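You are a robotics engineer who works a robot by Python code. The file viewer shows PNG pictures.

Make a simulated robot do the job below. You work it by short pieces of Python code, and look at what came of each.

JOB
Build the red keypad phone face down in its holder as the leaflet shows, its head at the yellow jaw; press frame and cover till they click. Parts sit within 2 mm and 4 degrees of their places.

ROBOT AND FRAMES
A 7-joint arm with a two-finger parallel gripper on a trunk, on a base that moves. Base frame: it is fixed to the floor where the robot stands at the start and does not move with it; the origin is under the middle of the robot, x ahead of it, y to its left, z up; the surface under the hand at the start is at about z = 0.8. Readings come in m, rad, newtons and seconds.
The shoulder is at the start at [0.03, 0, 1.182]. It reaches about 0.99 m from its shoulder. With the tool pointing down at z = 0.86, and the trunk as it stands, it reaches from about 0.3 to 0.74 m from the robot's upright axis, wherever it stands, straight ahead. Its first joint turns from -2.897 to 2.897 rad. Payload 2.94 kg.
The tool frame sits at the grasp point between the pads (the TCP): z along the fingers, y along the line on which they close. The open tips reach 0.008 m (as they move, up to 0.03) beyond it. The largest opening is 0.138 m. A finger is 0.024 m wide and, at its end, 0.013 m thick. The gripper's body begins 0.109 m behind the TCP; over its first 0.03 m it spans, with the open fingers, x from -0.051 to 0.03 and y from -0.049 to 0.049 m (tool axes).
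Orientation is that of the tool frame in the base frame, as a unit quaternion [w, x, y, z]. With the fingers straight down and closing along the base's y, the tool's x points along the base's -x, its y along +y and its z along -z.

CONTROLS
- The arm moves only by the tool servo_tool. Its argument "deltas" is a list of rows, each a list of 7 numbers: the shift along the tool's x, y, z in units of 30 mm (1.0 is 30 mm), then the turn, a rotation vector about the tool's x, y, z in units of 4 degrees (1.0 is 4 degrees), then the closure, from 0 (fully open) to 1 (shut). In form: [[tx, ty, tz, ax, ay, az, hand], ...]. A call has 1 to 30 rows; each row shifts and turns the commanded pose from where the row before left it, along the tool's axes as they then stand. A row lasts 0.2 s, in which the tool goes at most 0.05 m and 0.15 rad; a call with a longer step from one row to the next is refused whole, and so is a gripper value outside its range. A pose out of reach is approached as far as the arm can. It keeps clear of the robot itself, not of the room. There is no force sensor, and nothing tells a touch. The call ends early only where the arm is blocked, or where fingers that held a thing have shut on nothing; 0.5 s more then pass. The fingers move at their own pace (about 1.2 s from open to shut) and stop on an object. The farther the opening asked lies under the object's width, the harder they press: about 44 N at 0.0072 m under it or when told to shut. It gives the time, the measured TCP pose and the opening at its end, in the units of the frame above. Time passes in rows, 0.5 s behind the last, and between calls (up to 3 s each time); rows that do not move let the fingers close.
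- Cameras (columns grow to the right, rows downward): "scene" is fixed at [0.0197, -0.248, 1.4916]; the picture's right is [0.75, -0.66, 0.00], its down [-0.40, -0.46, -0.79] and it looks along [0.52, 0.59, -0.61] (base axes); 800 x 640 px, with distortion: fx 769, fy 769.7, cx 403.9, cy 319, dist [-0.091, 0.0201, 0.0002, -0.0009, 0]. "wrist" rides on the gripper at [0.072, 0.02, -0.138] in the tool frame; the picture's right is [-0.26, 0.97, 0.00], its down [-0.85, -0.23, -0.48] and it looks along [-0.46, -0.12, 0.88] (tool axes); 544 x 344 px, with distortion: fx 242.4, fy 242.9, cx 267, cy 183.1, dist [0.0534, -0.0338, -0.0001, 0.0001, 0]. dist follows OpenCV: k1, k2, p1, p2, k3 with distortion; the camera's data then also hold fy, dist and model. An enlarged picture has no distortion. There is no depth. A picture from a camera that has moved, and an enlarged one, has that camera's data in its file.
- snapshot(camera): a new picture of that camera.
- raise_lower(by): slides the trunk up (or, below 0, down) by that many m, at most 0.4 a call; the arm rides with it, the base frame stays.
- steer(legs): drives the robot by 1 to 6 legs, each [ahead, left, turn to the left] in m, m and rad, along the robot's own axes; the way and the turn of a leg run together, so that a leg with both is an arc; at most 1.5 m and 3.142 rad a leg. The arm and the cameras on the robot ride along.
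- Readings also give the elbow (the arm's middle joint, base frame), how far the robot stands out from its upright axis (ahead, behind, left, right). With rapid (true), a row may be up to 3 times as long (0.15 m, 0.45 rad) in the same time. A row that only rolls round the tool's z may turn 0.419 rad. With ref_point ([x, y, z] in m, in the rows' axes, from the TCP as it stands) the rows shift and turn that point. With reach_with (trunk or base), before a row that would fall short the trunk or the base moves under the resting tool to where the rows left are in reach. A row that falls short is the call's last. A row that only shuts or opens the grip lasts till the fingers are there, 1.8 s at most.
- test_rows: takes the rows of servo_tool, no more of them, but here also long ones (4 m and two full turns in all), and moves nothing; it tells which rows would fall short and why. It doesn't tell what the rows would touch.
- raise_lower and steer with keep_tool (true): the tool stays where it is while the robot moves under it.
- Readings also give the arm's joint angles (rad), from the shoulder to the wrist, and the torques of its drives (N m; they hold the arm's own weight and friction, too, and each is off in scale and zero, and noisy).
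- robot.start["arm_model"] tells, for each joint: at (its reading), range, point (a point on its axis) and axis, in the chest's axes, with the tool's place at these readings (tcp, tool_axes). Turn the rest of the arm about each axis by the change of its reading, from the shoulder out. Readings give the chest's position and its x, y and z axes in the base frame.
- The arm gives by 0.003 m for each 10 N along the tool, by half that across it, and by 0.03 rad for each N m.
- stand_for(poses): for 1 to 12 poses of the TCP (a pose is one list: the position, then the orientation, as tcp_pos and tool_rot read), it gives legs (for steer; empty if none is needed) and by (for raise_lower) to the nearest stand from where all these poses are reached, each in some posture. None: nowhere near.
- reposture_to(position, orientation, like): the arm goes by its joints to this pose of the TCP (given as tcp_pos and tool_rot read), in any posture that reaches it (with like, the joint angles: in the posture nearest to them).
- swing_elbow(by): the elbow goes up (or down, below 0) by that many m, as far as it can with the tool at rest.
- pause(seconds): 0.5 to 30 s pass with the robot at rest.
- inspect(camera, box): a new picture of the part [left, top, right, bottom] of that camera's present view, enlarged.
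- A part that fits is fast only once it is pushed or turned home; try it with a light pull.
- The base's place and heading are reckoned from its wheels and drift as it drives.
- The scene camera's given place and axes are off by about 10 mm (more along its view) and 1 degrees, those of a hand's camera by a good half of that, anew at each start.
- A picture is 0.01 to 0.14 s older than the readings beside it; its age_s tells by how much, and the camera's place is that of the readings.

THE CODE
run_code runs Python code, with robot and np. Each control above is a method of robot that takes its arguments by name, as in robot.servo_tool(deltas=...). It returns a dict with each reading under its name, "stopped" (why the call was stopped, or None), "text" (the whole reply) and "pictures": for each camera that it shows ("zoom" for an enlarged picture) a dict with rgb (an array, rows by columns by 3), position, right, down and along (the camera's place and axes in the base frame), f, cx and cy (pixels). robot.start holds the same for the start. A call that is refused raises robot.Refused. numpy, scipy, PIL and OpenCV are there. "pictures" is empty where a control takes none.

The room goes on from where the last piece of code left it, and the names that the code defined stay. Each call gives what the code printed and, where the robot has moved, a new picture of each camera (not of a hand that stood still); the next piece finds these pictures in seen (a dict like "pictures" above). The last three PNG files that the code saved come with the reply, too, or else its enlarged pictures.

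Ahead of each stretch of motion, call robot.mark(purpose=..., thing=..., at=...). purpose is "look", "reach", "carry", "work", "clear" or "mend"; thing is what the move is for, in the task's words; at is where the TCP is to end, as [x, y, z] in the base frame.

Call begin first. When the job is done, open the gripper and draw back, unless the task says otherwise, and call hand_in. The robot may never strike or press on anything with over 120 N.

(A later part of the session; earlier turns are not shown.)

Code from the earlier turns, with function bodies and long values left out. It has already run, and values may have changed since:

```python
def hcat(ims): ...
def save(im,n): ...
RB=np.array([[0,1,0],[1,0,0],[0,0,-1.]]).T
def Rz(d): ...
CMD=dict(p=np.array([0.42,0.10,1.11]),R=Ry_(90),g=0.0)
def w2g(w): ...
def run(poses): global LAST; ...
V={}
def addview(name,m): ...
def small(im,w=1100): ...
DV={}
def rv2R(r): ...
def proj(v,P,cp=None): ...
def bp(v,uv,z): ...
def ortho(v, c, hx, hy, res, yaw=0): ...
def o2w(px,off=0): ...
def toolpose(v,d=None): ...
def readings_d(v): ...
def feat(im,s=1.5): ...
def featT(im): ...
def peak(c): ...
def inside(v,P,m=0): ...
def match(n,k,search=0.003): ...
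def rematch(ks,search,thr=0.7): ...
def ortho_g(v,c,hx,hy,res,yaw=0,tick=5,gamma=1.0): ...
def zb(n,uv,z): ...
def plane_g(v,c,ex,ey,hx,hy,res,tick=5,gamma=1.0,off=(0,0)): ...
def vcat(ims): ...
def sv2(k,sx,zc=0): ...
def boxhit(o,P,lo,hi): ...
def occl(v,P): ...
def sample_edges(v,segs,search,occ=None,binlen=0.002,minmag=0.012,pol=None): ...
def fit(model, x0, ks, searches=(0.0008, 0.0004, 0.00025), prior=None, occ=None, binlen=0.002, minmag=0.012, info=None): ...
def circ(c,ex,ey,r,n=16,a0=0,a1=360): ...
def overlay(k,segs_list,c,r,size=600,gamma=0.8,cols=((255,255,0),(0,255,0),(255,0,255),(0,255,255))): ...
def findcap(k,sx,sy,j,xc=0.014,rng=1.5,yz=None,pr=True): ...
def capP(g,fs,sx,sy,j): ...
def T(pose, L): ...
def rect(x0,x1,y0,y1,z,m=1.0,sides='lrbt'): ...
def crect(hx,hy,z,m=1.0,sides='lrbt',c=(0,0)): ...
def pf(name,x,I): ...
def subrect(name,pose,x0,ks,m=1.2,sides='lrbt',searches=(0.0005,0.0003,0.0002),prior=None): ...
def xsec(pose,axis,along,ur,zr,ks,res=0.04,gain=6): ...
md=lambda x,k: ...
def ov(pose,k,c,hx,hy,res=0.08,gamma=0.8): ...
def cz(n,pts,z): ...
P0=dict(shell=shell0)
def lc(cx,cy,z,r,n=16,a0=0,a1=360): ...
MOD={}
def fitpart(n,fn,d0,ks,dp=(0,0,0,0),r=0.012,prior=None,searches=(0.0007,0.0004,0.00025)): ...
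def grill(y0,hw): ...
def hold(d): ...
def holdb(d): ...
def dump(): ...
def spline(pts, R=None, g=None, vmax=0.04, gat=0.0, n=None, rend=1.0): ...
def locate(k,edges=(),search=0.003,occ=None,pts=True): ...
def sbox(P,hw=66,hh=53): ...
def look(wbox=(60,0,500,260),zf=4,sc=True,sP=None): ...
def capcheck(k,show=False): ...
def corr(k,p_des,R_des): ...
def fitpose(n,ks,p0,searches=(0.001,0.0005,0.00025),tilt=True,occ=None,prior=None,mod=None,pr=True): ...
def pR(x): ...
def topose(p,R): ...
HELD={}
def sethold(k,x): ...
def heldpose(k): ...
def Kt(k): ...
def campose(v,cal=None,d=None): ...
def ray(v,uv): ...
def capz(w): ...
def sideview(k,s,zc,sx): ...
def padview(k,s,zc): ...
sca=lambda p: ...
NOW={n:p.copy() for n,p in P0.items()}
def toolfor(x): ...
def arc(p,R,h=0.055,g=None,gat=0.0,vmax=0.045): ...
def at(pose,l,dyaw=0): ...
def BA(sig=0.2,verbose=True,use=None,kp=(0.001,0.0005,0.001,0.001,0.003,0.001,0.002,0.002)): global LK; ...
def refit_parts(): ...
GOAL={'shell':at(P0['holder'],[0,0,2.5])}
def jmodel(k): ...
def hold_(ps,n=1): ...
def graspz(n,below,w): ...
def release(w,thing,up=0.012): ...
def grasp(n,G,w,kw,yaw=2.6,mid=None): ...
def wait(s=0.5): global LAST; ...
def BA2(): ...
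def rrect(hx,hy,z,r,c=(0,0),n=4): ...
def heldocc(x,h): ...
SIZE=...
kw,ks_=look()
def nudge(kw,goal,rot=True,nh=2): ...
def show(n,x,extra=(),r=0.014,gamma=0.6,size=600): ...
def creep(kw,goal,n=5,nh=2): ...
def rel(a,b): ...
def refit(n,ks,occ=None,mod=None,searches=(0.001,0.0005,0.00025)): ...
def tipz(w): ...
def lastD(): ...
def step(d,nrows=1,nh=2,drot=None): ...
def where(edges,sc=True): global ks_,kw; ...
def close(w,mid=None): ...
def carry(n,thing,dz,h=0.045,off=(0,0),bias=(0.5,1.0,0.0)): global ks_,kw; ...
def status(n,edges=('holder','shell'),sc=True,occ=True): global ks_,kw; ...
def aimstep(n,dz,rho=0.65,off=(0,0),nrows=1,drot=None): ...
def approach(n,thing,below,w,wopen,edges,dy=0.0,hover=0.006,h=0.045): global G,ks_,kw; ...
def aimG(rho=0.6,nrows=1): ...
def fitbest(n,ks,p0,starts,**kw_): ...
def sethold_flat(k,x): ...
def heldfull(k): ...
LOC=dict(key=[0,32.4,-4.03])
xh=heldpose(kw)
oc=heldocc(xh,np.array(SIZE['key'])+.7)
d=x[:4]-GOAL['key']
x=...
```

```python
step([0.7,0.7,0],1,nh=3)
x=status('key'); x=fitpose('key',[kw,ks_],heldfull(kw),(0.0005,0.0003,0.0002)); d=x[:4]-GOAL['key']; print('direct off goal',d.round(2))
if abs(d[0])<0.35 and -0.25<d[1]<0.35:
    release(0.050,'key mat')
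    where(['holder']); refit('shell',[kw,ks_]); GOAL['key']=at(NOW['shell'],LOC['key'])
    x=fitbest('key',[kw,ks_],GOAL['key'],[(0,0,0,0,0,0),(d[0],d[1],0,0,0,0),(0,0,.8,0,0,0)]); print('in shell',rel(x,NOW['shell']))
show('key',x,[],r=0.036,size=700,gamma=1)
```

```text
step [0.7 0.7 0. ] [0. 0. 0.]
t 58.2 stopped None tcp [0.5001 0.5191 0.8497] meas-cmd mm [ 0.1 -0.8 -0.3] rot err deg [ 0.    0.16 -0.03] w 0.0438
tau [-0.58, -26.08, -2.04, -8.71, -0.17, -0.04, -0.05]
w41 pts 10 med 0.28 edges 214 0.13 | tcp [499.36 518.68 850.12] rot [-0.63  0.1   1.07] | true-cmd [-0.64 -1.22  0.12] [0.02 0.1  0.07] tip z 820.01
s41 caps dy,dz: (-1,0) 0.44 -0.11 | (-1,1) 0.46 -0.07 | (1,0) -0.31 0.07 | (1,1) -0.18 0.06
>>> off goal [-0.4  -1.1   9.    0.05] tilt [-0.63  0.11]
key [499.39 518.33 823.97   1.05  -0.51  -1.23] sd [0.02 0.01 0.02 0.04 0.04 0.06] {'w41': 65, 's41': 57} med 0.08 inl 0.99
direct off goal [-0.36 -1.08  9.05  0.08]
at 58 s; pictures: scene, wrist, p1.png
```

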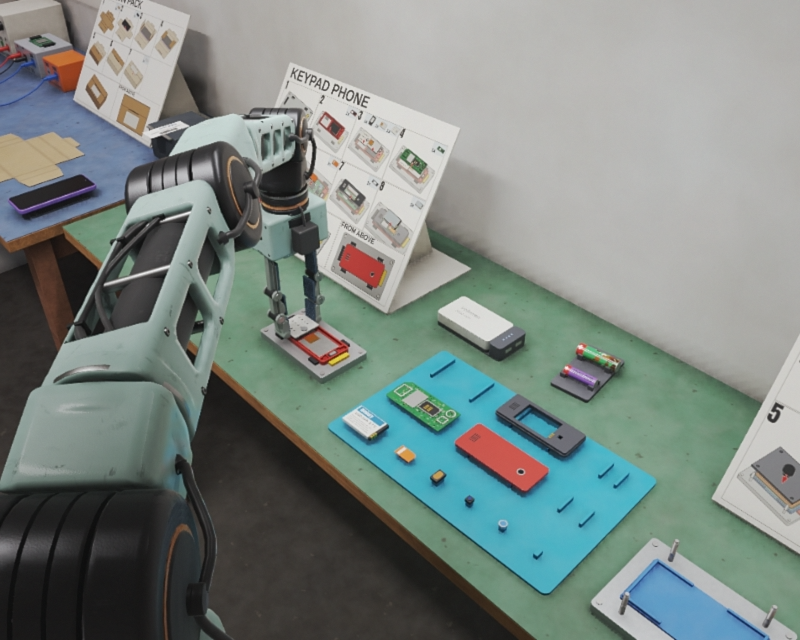

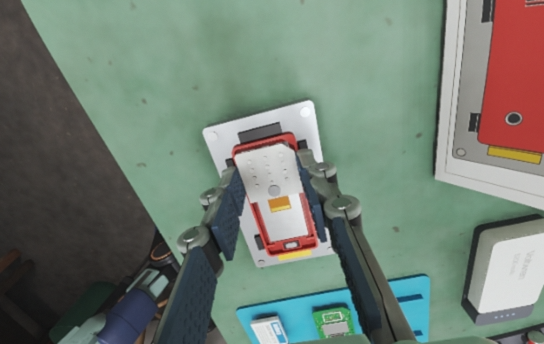

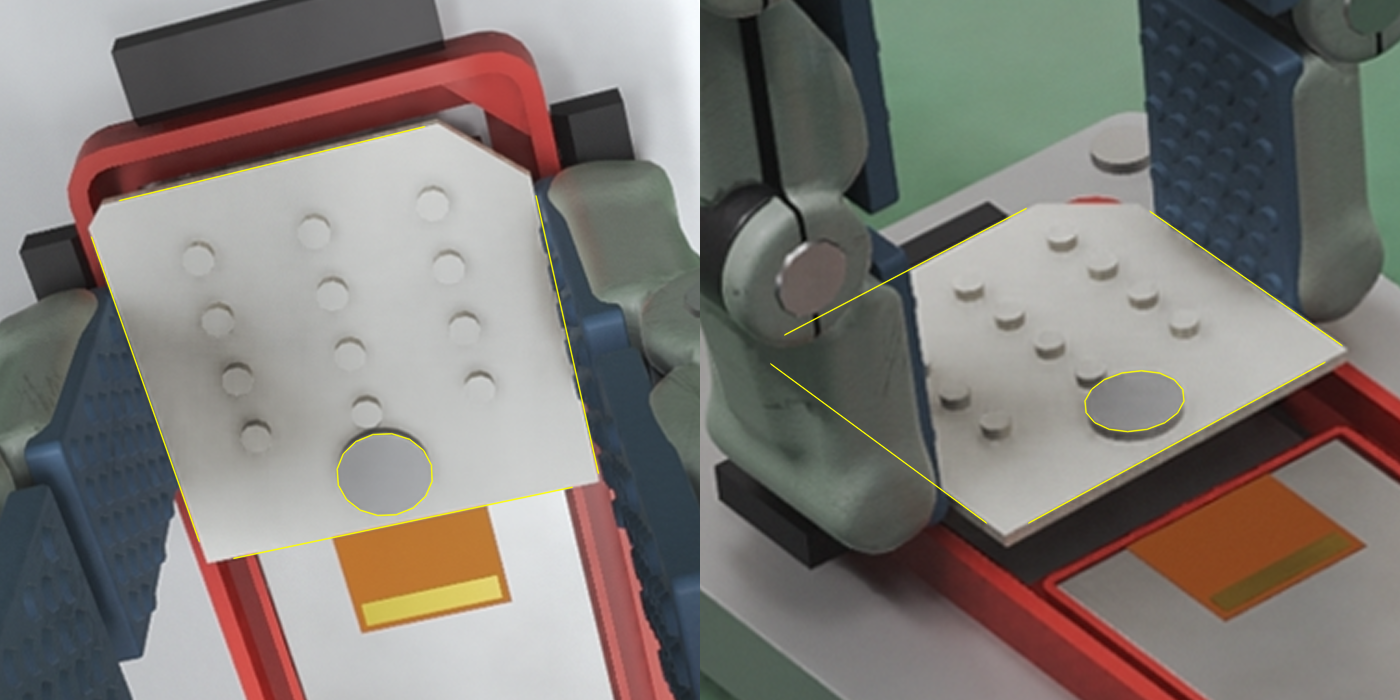

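```python
EM=np.array([0.0,0.45,0.0])
def direct(n,**k):
    x=fitpose(n,[kw,ks_],heldfull(kw),(0.0005,0.0003,0.0002),**k); d=rel(x,GOAL[n]); print('>>> direct off goal',d); return x,d
aimstep('key',8.6,drot=[0.63,0,0],off=(0,0.05))
x=status('key'); x,d=direct('key')
show('key',x,[],r=0.036,size=300,gamma=1)
```

```text
step [ 0.17  0.27 -0.35] [0.63 0.   0.  ]
t 59.1 stopped None tcp [0.5001 0.52   0.8499] meas-cmd mm [-0.08 -0.17  0.26] rot err deg [ 0.1   0.08 -0.03] w 0.0438
tau [-0.3, -26.69, -1.97, -8.34, -0.17, -0.07, -0.1]
w42 pts 10 med 0.29 edges 218 0.13 | tcp [499.79 519.44 850.05] rot [0.11 0.14 1.07] | true-cmd [-0.39 -0.74  0.41] [0.13 0.14 0.07] tip z 819.94
s42 caps dy,dz: (-1,0) 0.42 -0.10 | (-1,1) 0.45 -0.08 | (1,0) -0.33 0.12 | (1,1) -0.19 0.05
>>> off goal [ 0.01 -0.    8.93  0.05] tilt [0.11 0.13]
key [499.81 519.41 823.88   1.05   0.21  -1.16] sd [0.02 0.01 0.02 0.04 0.05 0.06] {'w42': 64, 's42': 58} med 0.08 inl 0.99
>>> direct off goal [0.06 0.   8.96 0.09]
at 59 s; pictures: scene, wrist, p1.png
```

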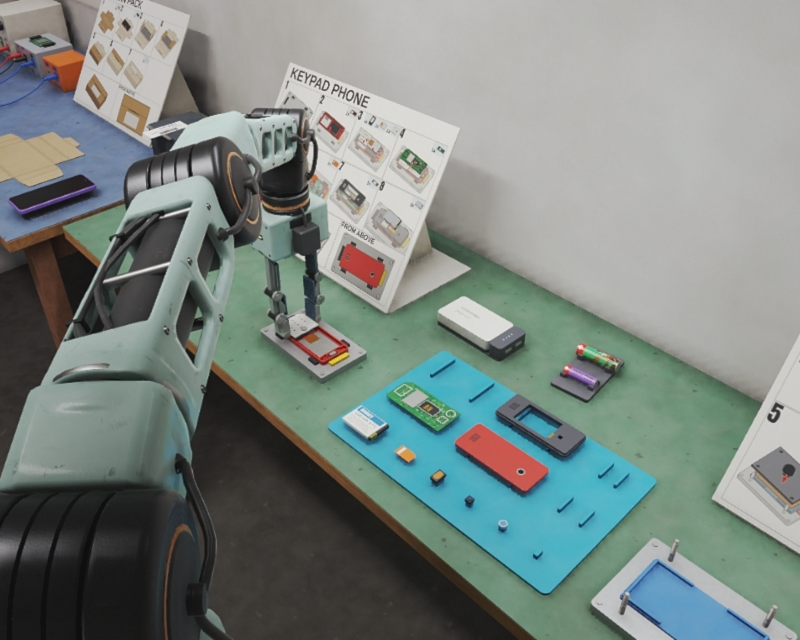

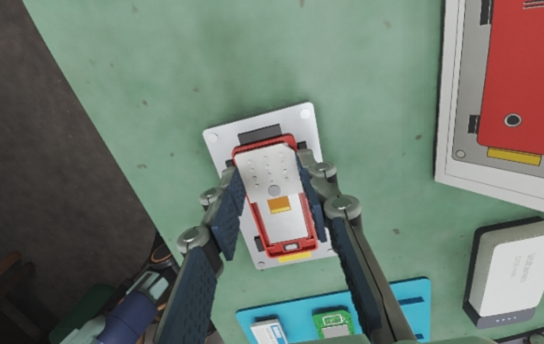

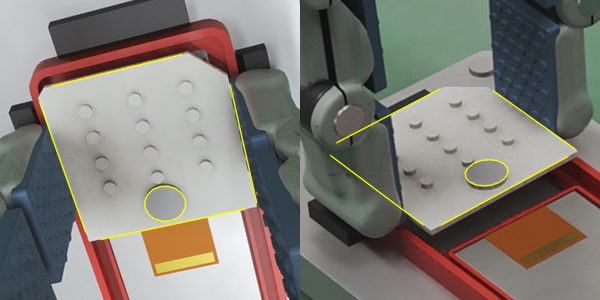

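```python
release(0.050,'key mat')
where(['holder']); refit('shell',[kw,ks_]); GOAL['key']=at(NOW['shell'],LOC['key'])
x=fitbest('key',[kw,ks_],GOAL['key'],[(0,0,0,0,0,0),(0,-.4,0,0,0,0),(0,0,.8,0,0,0),(0,0,1.6,0,0,0)]); print('in shell',rel(x,NOW['shell']))
show('key',x,[],r=0.036,size=700,gamma=1)
```

```text
t 59.7 stopped None tcp [0.5001 0.52   0.85  ] meas-cmd mm [-0.08 -0.17  0.36] rot err deg [ 0.1   0.08 -0.03] w 0.0499
w43 pts 10 med 0.22 edges 42 0.13 | tcp [499.85 519.47 850.1 ] rot [0.12 0.15 1.07] | true-cmd [-0.33 -0.71  0.45] [0.14 0.15 0.07] tip z 820.14
s43 caps dy,dz: (-1,0) -0.06 -0.12 | (-1,1) -0.05 -0.09 | (1,0) 0.11 0.07 | (1,1) 0.22 -0.07
shell now [500.35 487.02 818.95   0.99] moved [0.05 0.01 0.   0.03]
[500.37 519.13 815.25   0.91   0.28  -0.42] {'w43': 89, 's43': 40} 0.22 94
[500.36 518.7  814.79   0.91  -2.03  -0.21] {'w43': 98, 's43': 38} 0.21 97
[500.08 519.38 816.32   1.95   0.26  -0.57] {'w43': 95, 's43': 36} 0.41 78
[500.17 519.53 816.73   1.78   0.42  -0.11] {'w43': 95, 's43': 38} 0.57 74
in shell [ 0.56 31.68 -4.16 -0.08]
at 60 s; pictures: scene, wrist, p1.png
```

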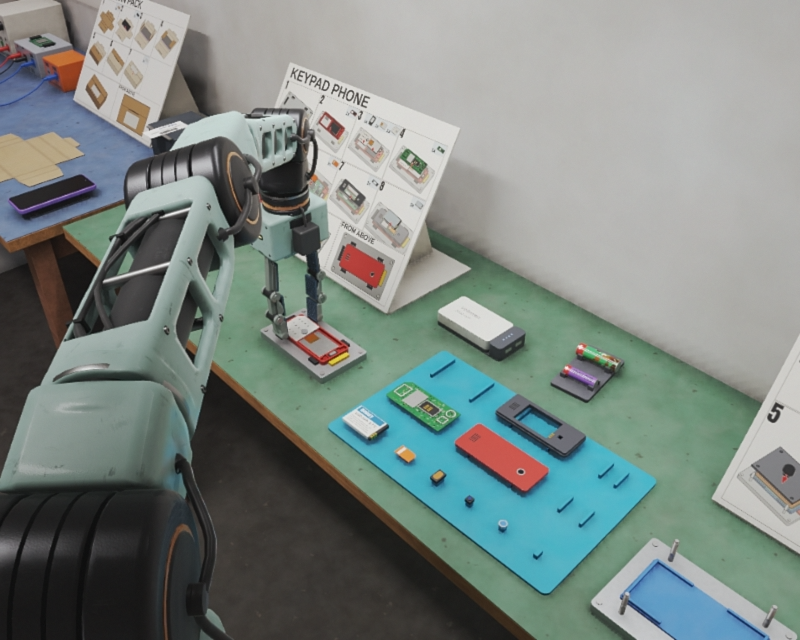

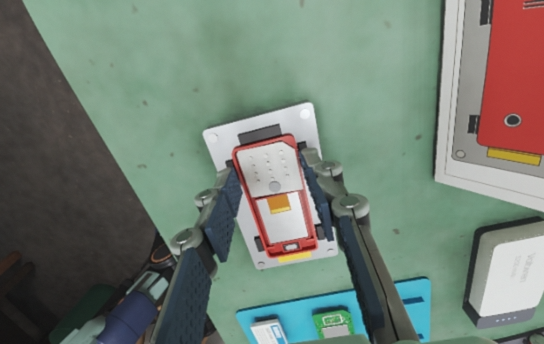

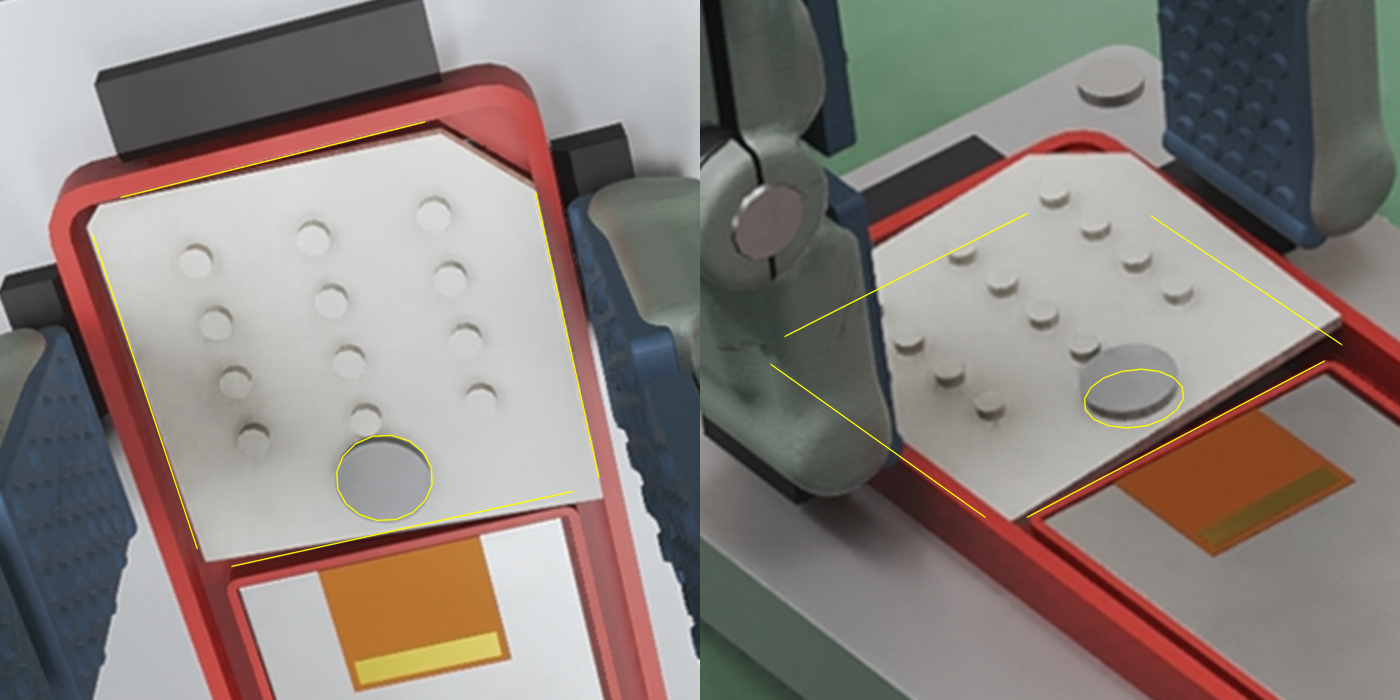

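```python
wait(0.5); where(['holder']); refit('shell',[kw,ks_])
KM=MOD['key']+[((14.8,21.1,0),(21.4,14.5,0))]
x=fitbest('key',[kw,ks_],GOAL['key'],[(0,0,2.2,0,0,-5),(0.3,0,2.5,0,0,-6),(0.3,0.3,2.5,0,1,-6),(0.5,0,2.8,0,1,-7),(0.5,0.3,2.8,0,2,-6)],mod=KM,searches=(0.001,0.0006,0.0004,0.00025)); print('in shell',rel(x,NOW['shell']))
for c in [(21.8,-21.5),(21.8,14),(14.3,21.5),(-19.8,21.5),(-21.8,19.5),(-21.8,-21.5)]:
    print(c,'top',rel(np.r_[T(x,[*c,0])*1000,0],NOW['shell'])[:3],'bottom',rel(np.r_[T(x,[*c,-1.4])*1000,0],NOW['shell'])[:3])
show('key',x,[],r=0.032,size=750,gamma=0.8)
```

```text
t 60.2 stopped None tcp [0.5001 0.52   0.8499] meas-cmd mm [-0.08 -0.17  0.26] rot err deg [ 0.1   0.08 -0.03] w 0.0499
w44 pts 10 med 0.19 edges 41 0.14 | tcp [499.83 519.45 850.03] rot [0.12 0.15 1.07] | true-cmd [-0.35 -0.73  0.39] [0.14 0.15 0.07] tip z 820.08
s44 caps dy,dz: (-1,0) -0.07 -0.14 | (-1,1) -0.03 -0.13 | (1,0) 0.19 -0.01 | (1,1) 0.24 -0.11
shell now [500.34 487.02 818.96   0.98] moved [-0.  0.  0. -0.]
[500.45 519.48 818.21   0.81   2.47  -6.3 ] {'w44': 115, 's44': 82} 0.1 195
[500.45 519.48 818.21   0.81   2.47  -6.3 ] {'w44': 115, 's44': 81} 0.1 193
[500.45 519.48 818.21   0.81   2.47  -6.3 ] {'w44': 115, 's44': 82} 0.1 195
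[500.45 519.48 818.21   0.81   2.47  -6.3 ] {'w44': 115, 's44': 81} 0.1 193
[500.45 519.48 818.21   0.81   2.47  -6.3 ] {'w44': 115, 's44': 81} 0.1 193
in shell [ 0.67 32.45 -0.75 -0.17]
(21.8, -21.5) top [22.32 10.85  0.72] bottom [22.48 10.91 -0.67]
(21.8, 14) top [22.34 46.32  2.25] bottom [22.5  46.38  0.86]
(14.3, 21.5) top [14.89 53.85  1.75] bottom [15.05 53.91  0.36]
(-19.8, 21.5) top [-19.    54.03  -1.99] bottom [-18.85  54.09  -3.38]
(-21.8, 19.5) top [-20.99  52.05  -2.3 ] bottom [-20.84  52.11  -3.69]
(-21.8, -21.5) top [-21.01  11.08  -4.06] bottom [-20.86  11.14  -5.45]
at 60 s; pictures: scene, wrist, p1.png
```

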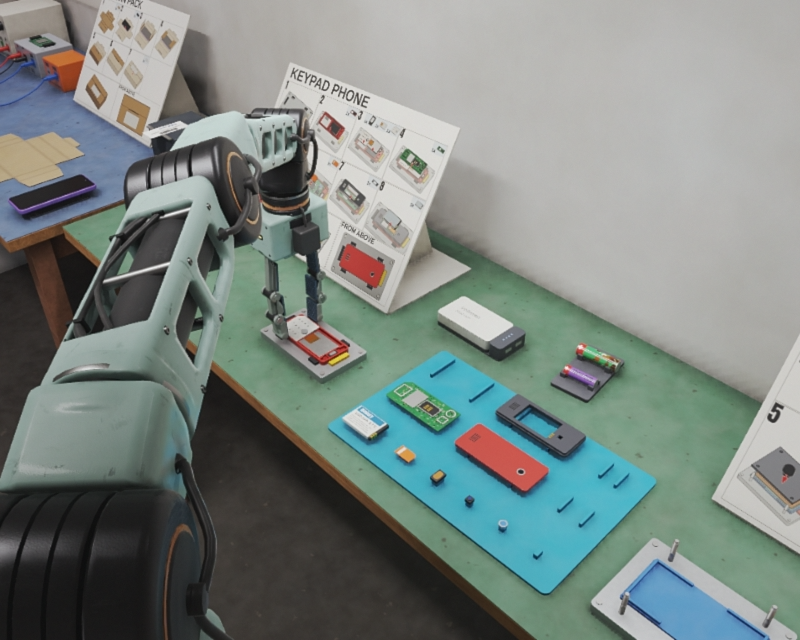

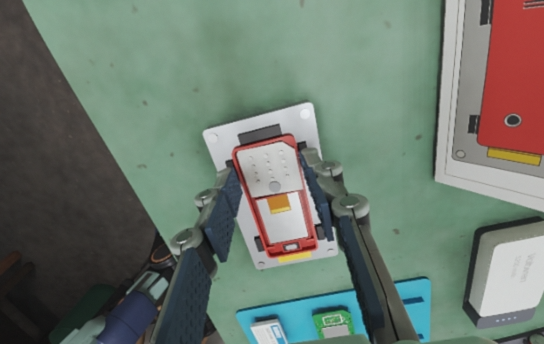

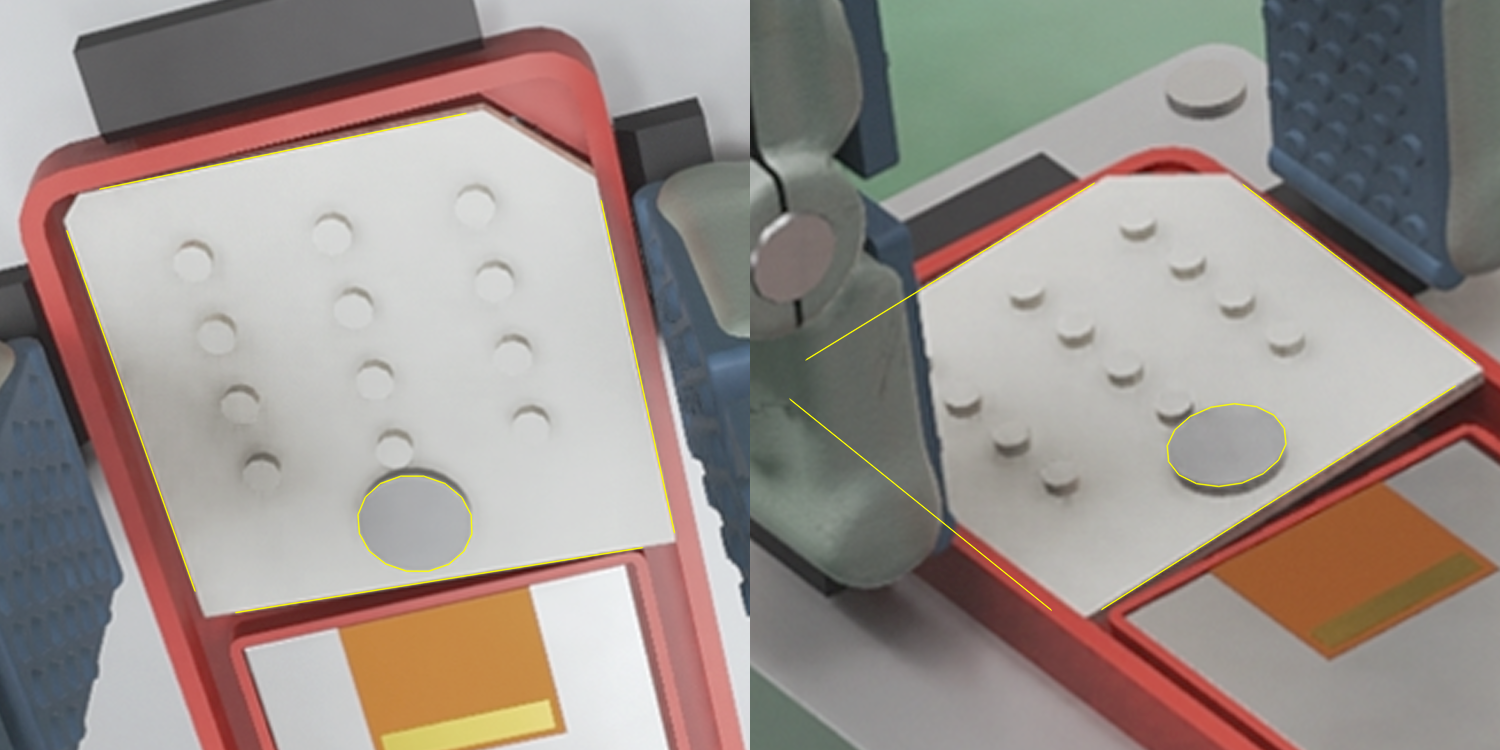

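```python
xk=x.copy(); q,Q=pR(xk)
a=plane_g(V[kw],q+Q@[0,0,-0.003],Q[:,0],Q[:,1],0.007,0.007,0.00002,tick=1,gamma=0.6,off=(18,17))
b=plane_g(V[ks_],q+Q@[0,0,-0.003],Q[:,0],Q[:,1],0.012,0.007,0.00003,tick=2,gamma=0.4,off=(13,-19))
c=ov(NOW['shell'],'w33',(18,50,-0.9),7,7,0.02); d_=ov(NOW['shell'],'s26',(18,50,-0.9),7,7,0.02)
save(hcat([a,b]),'p1.png'); 
I={}; xb=fit(lambda x,k:T(P0['shell'],[((15.5,x[0]-15.5,x[1]),(21.5,x[0]-21.5,x[1]))]),[69.3,-0.8],['s0','w1','w2','w3'],(0.0005,0.0003,0.0002),info=I); pf('block',xb,I)
save(hcat([c,ov(P0['shell'],'s0',(18,50,xb[1]),7,7,0.02)]),'p2.png')
```

```text
block [69.45 -1.03] sd [0.02 0.04] {'s0': 4, 'w1': 4, 'w2': 4, 'w3': 4} med 0.07 inl 1.0
at 60 s; pictures: p1.png, p2.png
```

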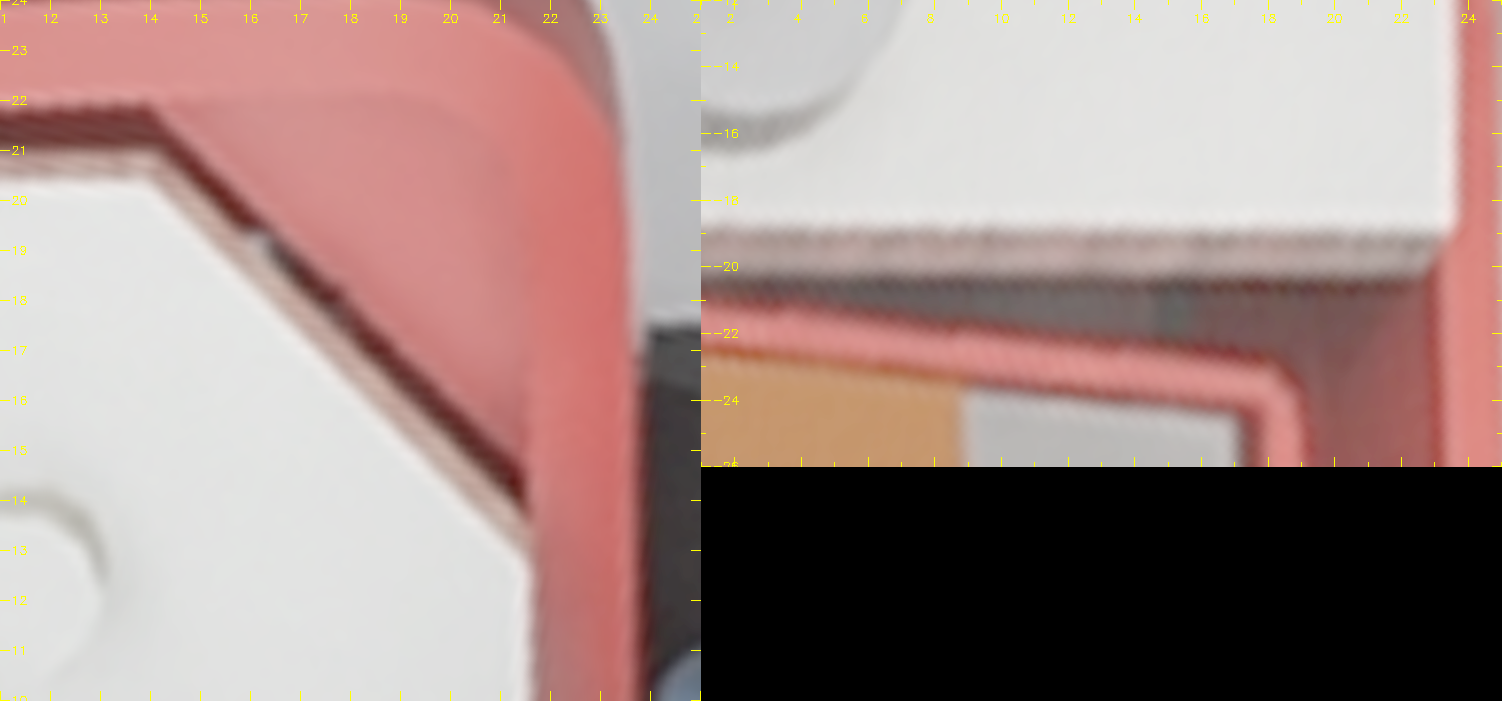

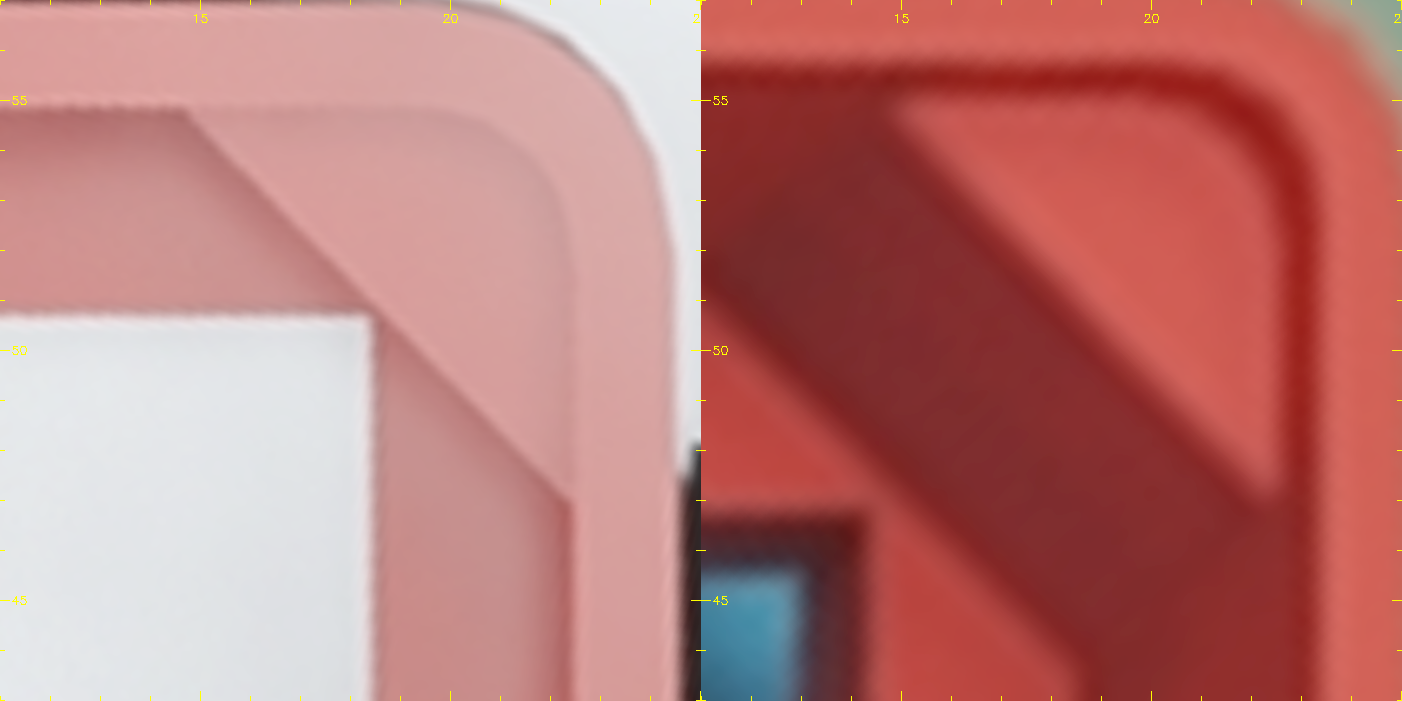

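```python
def handat(l,w,yaw=None,e=None):
    # TCP command so that the tips' middle is at shell-frame point l (mm)
    e=(0.5*(DV[V[kw]['stop']][:3]*1000)+0.5*EM) if e is None else e
    return T(NOW['shell'],l)+[0,0,tipz(w)]-e/1000
wc=0.004; R=CMD['R'].copy(); g0=CMD['g']; g=w2g(wc); p0=CMD['p'].copy()
robot.mark(purpose='mend',thing='key mat',at=[float(t) for t in handat([-1,30,-3],wc)])
pa=handat([2,33,3.0],wc)
r=run([(p0+[0,0,0.004],R,g0),(p0+[0,0,0.004],R,g),((p0+[0,0,0.004]+pa)/2,R,g),(pa,R,g),(pa,R,g),(pa,R,g)]); print(r['joint torques'])
p,Rt=where(['holder']); capcheck(kw); refit('shell',[kw,ks_]); print('tips in shell',rel(np.r_[(p+Rt[:,2]*tipz(V[kw]['w']))*1000,0],NOW['shell']))
x=fitpose('key',[kw,ks_],xk,mod=KM); print('in shell',rel(x,NOW['shell']))
show('key',x,[],r=0.032,size=600,gamma=0.8)
```

```text
t 61.9 stopped None tcp [0.5023 0.5216 0.8501] meas-cmd mm [0.35 1.41 0.76] rot err deg [ 0.1   0.08 -0.03] w 0.0034
[-0.36, -26.79, -1.79, -8.17, -0.1, -0.13, -0.15]
w45 pts 11 med 0.23 edges 48 0.13 | tcp [501.37 520.85 850.4 ] rot [0.13 0.14 1.06] | true-cmd [-0.58  0.66  1.06] [0.15 0.14 0.06] tip z 822.91
s45 caps dy,dz: (-1,0) -0.16 -0.12 | (-1,1) -0.17 -0.08 | (1,0) 0.26 -0.05 | (1,1) 0.32 -0.07
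w45 caps dy,dz: (-1,0) -0.25 0.05 | (-1,1) -0.22 0.05 | (1,0) 0.24 0.06 | (1,1) 0.22 0.08
shell now [500.38 487.02 818.96   0.99] moved [ 0.04 -0.    0.    0.01]
tips in shell [ 1.51 33.87  3.95 -0.99]
key [500.51 519.46 818.24   0.79   2.47  -6.01] sd [0.01 0.02 0.01 0.05 0.07 0.07] {'w45': 39, 's45': 68} med 0.05 inl 0.93
in shell [ 0.69 32.43 -0.72 -0.21]
at 62 s; pictures: scene, wrist, p1.png
```

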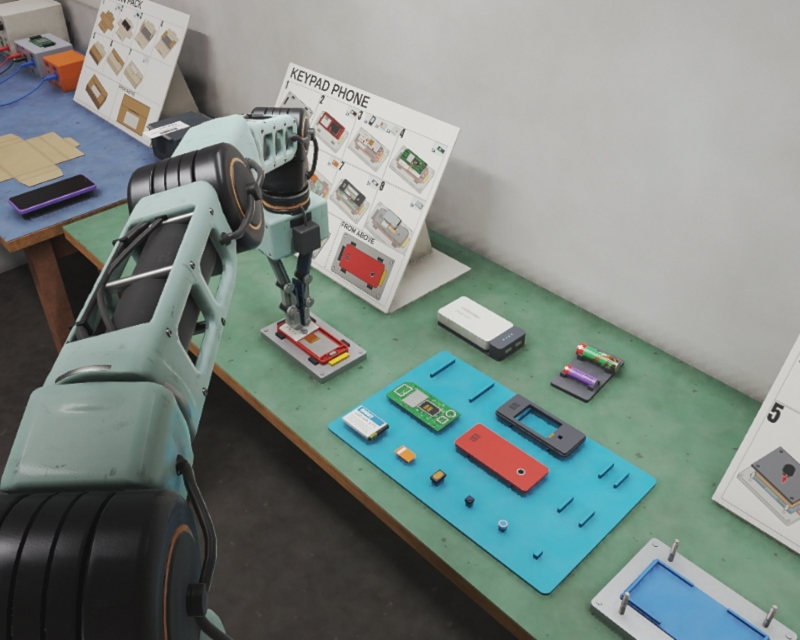

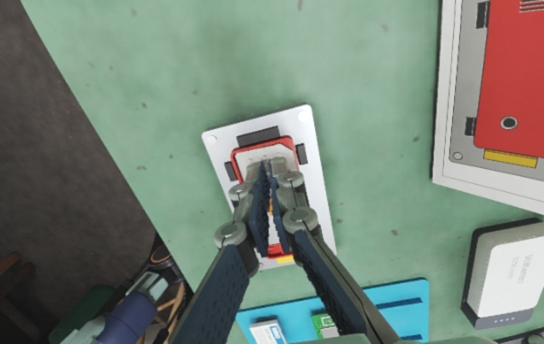

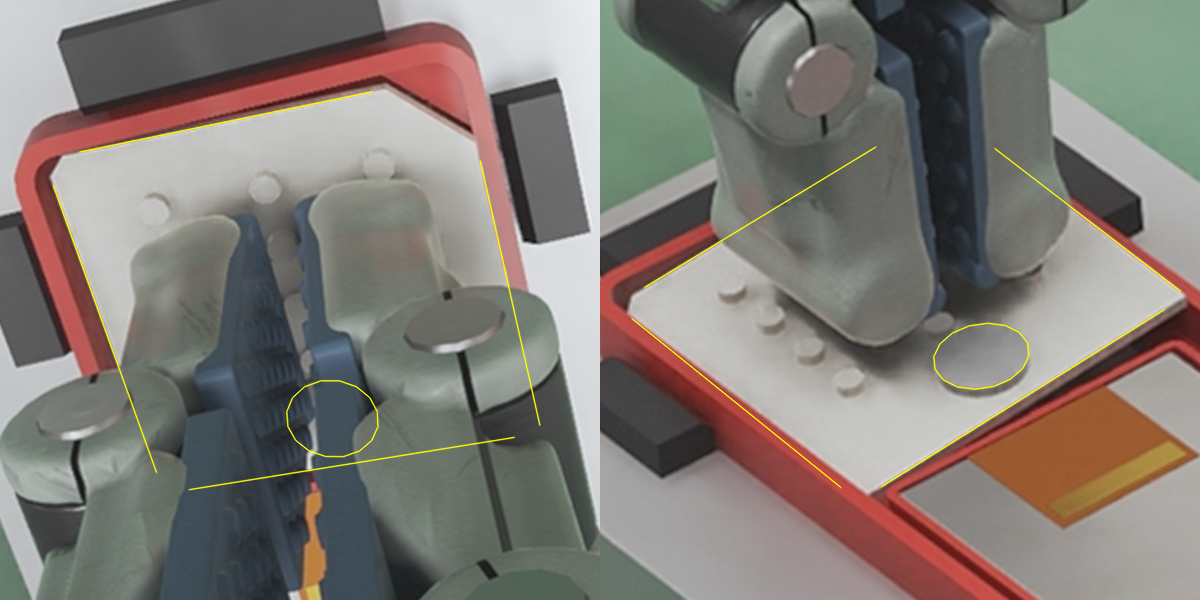

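```python
def path(offs,nh=2):
    p0=CMD['p'].copy(); R=CMD['R'].copy(); r=run(hold_([(p0+np.array(o,float)/1000,R,CMD['g']) for o in offs],nh)); print('tau',r['joint torques']); return r
def tips():
    p,Rt=toolpose(V[kw]); t=rel(np.r_[(p+Rt[:,2]*tipz(V[kw]['w']))*1000,0],NOW['shell'])[:3]; print('tips in shell',t); return t
path([(-.3,-.3,-1.7),(-1,-.8,-2.4),(-1.7,-1.3,-2.9),(-2.5,-1.9,-3.3)])
where(['holder']); refit('shell',[kw,ks_]); tips()
GOAL['key']=at(NOW['shell'],[0,32,-4.03])
x=fitbest('key',[kw,ks_],GOAL['key'],[(0,0,0,0,0,0),(.4,.4,.8,0,0,-2.3),(.4,.4,.8,0,2.3,0),(.4,.4,.8,0,1.2,-1.2),(.7,.45,3.3,0,2.4,-6)],mod=KM); print('in shell',rel(x,NOW['shell']))
show('key',x,[],r=0.032,size=700,gamma=0.8)
```

```text
t 63.2 stopped None tcp [0.4994 0.5205 0.8469] meas-cmd mm [-0.05  2.21  0.86] rot err deg [0.34 0.   0.05] w 0.0034
tau [-0.5, -24.39, -1.87, -6.61, -0.16, 0.32, -0.09]
w46 pts 11 med 0.16 edges 50 0.14 | tcp [500.02 519.09 847.93] rot [ 0.32 -0.02  1.07] | true-cmd [0.57 0.79 1.89] [ 0.34 -0.01  0.07] tip z 820.43
s46 caps dy,dz: (-1,0) -0.23 -0.07 | (-1,1) -0.21 -0.02 | (1,0) 0.25 0.07 | (1,1) 0.33 -0.01
shell now [500.11 486.25 818.96   1.06] moved [-0.27 -0.77  0.    0.07]
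tips in shell [ 0.53 32.98  1.48]
[499.44 518.35 815.27   1.16   0.34   0.15] {'w46': 36, 's46': 64} 0.12 84
[500.04 518.64 816.07   1.08  -0.    -4.39] {'w46': 37, 's46': 64} 0.21 62
[499.61 518.8  815.64   1.11   2.57  -0.15] {'w46': 36, 's46': 65} 0.2 77
[499.97 518.16 814.92   0.47  -0.92  -0.82] {'w46': 39, 's46': 60} 0.15 88
[500.17 518.71 818.07   0.8    1.38  -7.06] {'w46': 39, 's46': 61} 0.08 94
in shell [ 0.67 32.45 -0.89 -0.26]
at 63 s; pictures: scene, wrist, p1.png
```

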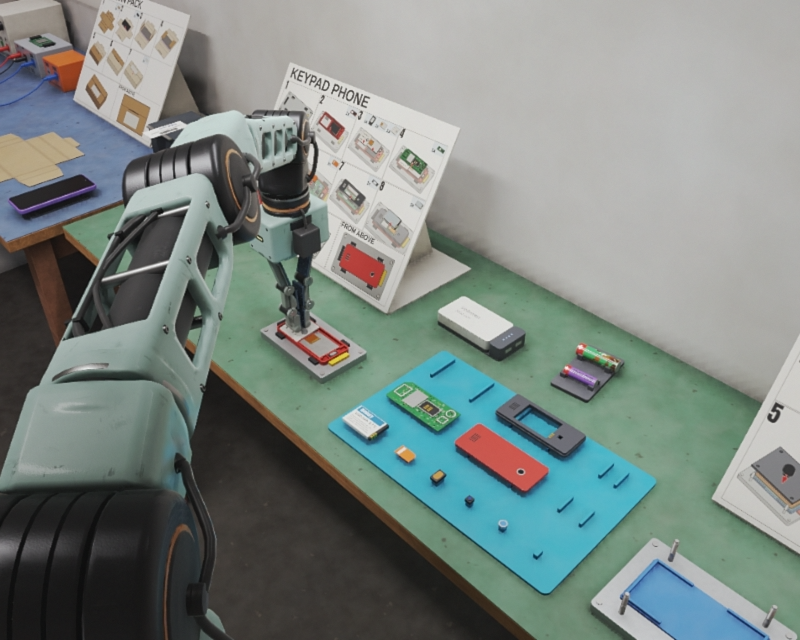

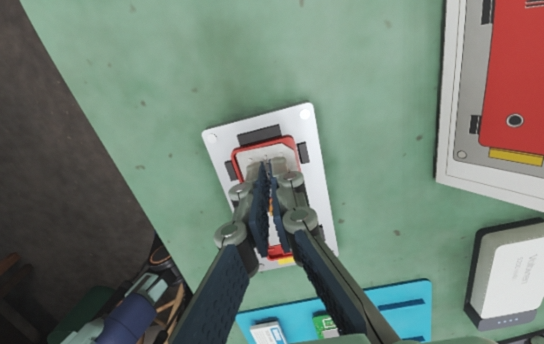

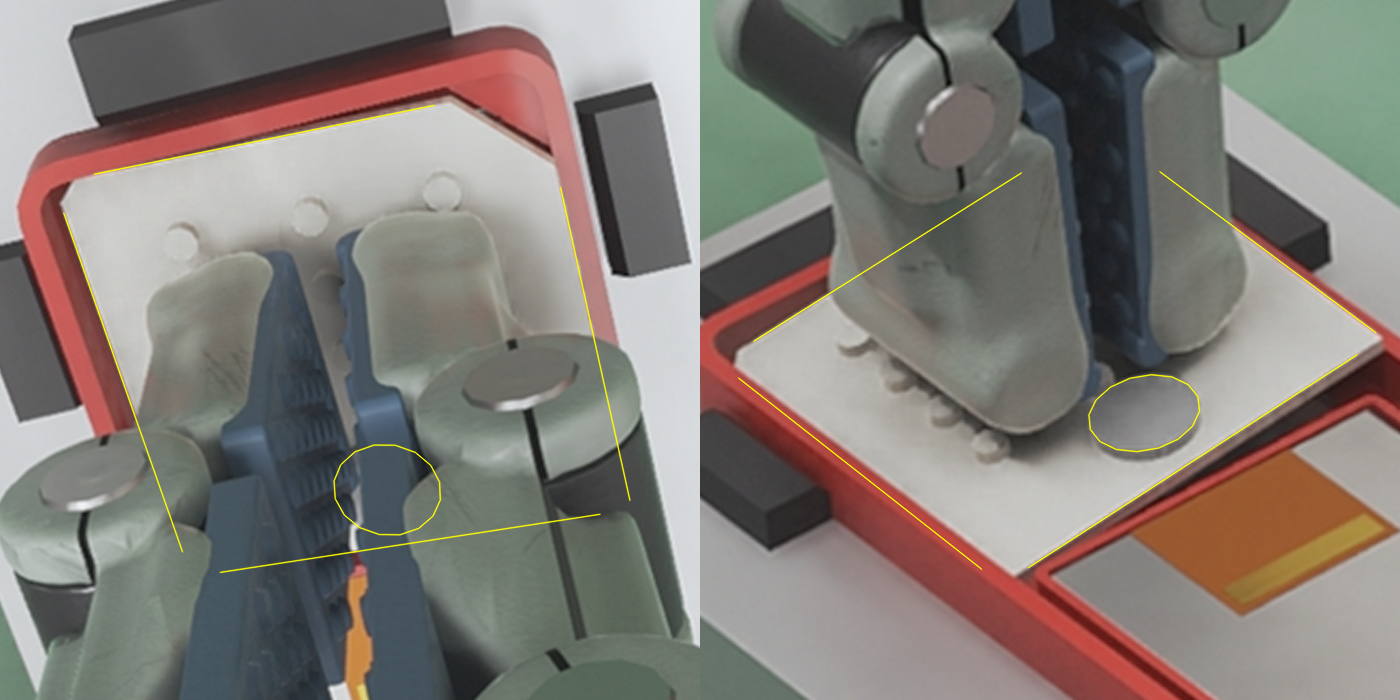

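```python
xk=x.copy()
path([(-1,-.7,-0.1),(-2,-1.4,-0.2),(-2.8,-2.0,-0.2)])
where(['holder']); refit('shell',[kw,ks_]); tips(); fitpose('holder',[ks_],NOW['holder'],prior=[3,3,.001,3,.001,.001])
GOAL['key']=at(NOW['shell'],[0,32,-4.03])
KS=[(0,0,0,0,0,0),(.4,.4,.8,0,0,-2.3),(.4,.4,.8,0,2.3,0),(.4,.4,.8,0,1.2,-1.2),(.7,.45,3.2,0,1.4,-7)]
def KMv(k): return KM if k[0]=='w' else KM[2:]
x=fitbest('key',[kw,ks_],GOAL['key'],KS,mod=KMv); print('in shell',rel(x,NOW['shell']))
show('key',x,[],r=0.032,size=700,gamma=0.8)
```

```text
t 64.3 stopped None tcp [0.4965 0.5174 0.8472] meas-cmd mm [-0.15  1.11  1.36] rot err deg [0.34 0.   0.05] w 0.0034
tau [-0.25, -23.44, -1.81, -7.11, -0.13, 0.53, -0.09]
w47 pts 11 med 0.23 edges 51 0.08 | tcp [496.68 516.6  847.54] rot [0.26 0.03 1.07] | true-cmd [0.02 0.31 1.7 ] [0.28 0.03 0.07] tip z 820.05
s47 caps dy,dz: (-1,0) -0.23 -0.01 | (-1,1) -0.22 0.05 | (1,0) 0.43 0.07 | (1,1) 0.35 0.06
shell now [500.05 486.22 818.96   1.  ] moved [-0.06 -0.04 -0.   -0.06]
tips in shell [-2.85 30.57  1.09]
holder [500.51 486.64 816.44   1.01   0.    -0.  ] sd [0.01 0.02 0.   0.02 0.   0.  ] {'s47': 94} med 0.05 inl 1.0
[499.42 518.43 815.24   1.43   0.63  -0.86] {'w47': 45, 's47': 13} 0.21 47
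[500.16 518.41 815.73   0.99  -1.24  -1.63] {'w47': 57, 's47': 13} 0.16 59
[500.32 518.54 815.38   0.41   3.95  -0.51] {'w47': 56, 's47': 17} 0.35 48
[500.19 518.14 814.94   1.01  -1.05   0.1 ] {'w47': 59, 's47': 11} 0.16 56
[500.17 518.7  817.99   0.85   1.39  -6.97] {'w47': 59, 's47': 26} 0.09 84
in shell [ 0.69 32.47 -0.96 -0.15]
at 64 s; pictures: scene, wrist, p1.png
```

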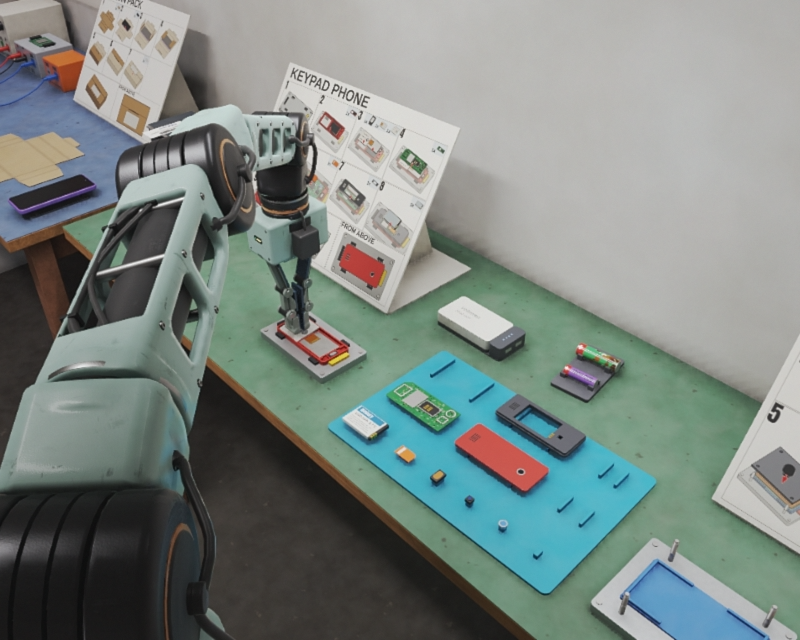

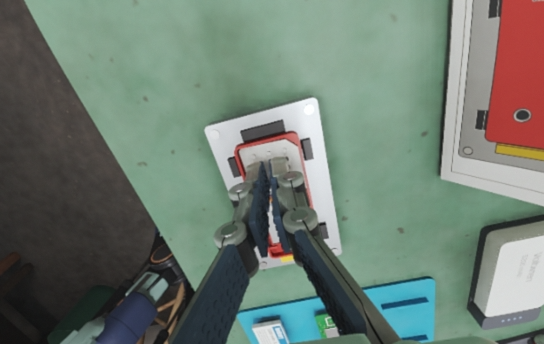

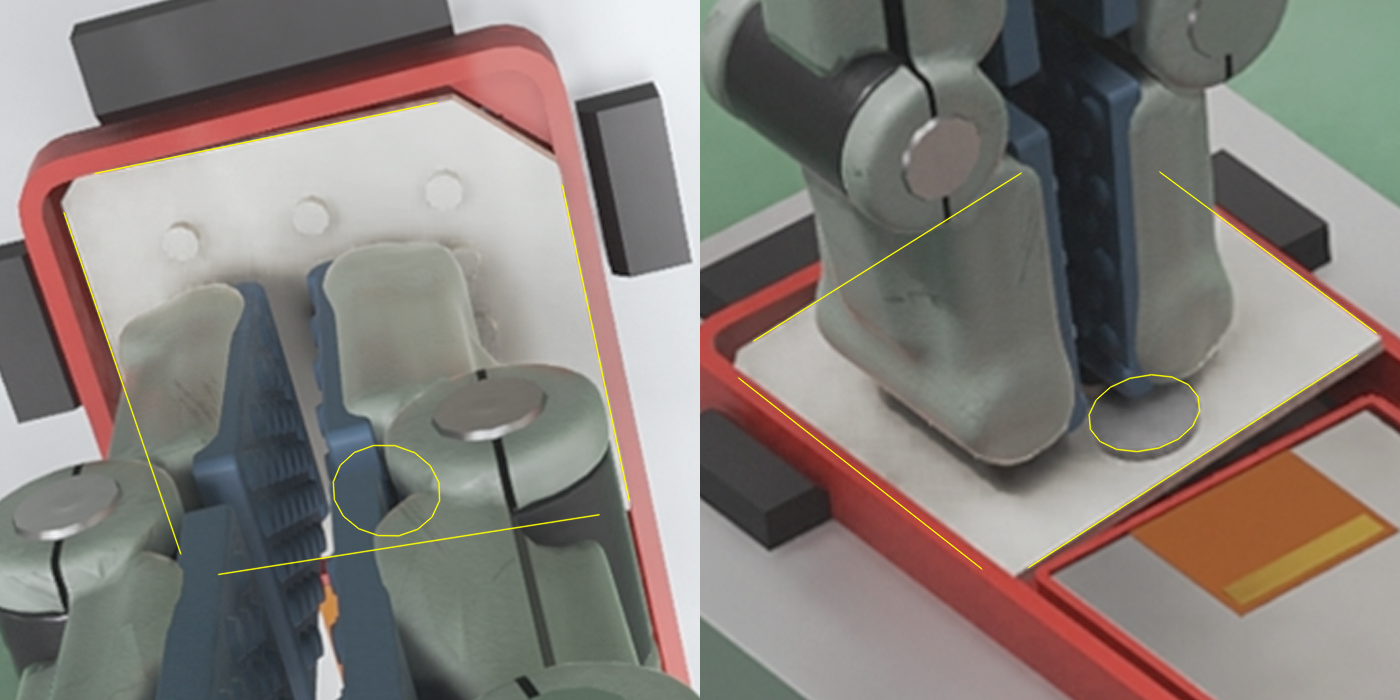

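```python
xk=x.copy(); wc=0.036; R=CMD['R'].copy(); g0=CMD['g']; g=w2g(wc); p0=CMD['p'].copy(); e=np.array([0,0.4,0.4])
robot.mark(purpose='mend',thing='key mat',at=[float(t) for t in handat([2,35,0.7],wc,e=e)])
pa=handat([11,41,0.8],wc,e=e)
r=run([(p0+[0.001,0.001,0.005],R,g0),(np.r_[(p0[:2]+pa[:2])/2,pa[2]+0.006],R,g),(pa+[0,0,0.005],R,g),(pa+[0,0,0.002],R,g),(pa,R,g),(pa,R,g),(pa,R,g)]); print(r['joint torques'])
where(['holder']); refit('shell',[kw,ks_]); t=tips()
x=fitpose('key',[kw,ks_],xk,mod=KMv); print('in shell',rel(x,NOW['shell']))
for c in [(21.8,-21.5),(21.8,14),(14.3,21.5),(-21.8,19.5),(-21.8,-21.5)]: print(c,'top',rel(np.r_[T(x,[*c,0])*1000,0],NOW['shell'])[:3])
show('key',x,[],r=0.036,size=600,gamma=0.8)
```

```text
t 65.4 stopped None tcp [0.5072 0.5258 0.8556] meas-cmd mm [-3.13 -1.2   6.15] rot err deg [-0.06  0.08 -0.19] w 0.0357
[0.04, -26.01, -1.58, -8.71, -0.19, -0.03, -0.08]
w48 pts 11 med 0.16 edges 40 0.19 | tcp [507.51 525.88 856.43] rot [-0.04 -0.05  0.98] | true-cmd [-2.82 -1.12  6.98] [-0.02 -0.05 -0.02] tip z 826.34
s48 caps dy,dz: (-1,0) 0.19 -0.28 | (1,0) 0.35 -0.12 | (1,1) 0.54 -0.15
shell now [500.19 486.25 818.96   1.03] moved [0.15 0.03 0.   0.03]
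tips in shell [ 8.05 39.47  7.38]
key [500.18 518.71 818.25   0.99   2.5   -6.26] sd [0.01 0.01 0.02 0.05 0.05 0.08] {'w48': 89, 's48': 47} med 0.1 inl 0.99
in shell [ 0.57 32.45 -0.71 -0.04]
(21.8, -21.5) top [22.27 10.9   0.73]
(21.8, 14) top [22.21 46.37  2.27]
(14.3, 21.5) top [14.75 53.89  1.78]
(-21.8, 19.5) top [-21.14  52.    -2.24]
(-21.8, -21.5) top [-21.07  11.04  -4.02]
at 65 s; pictures: scene, wrist, p1.png
```

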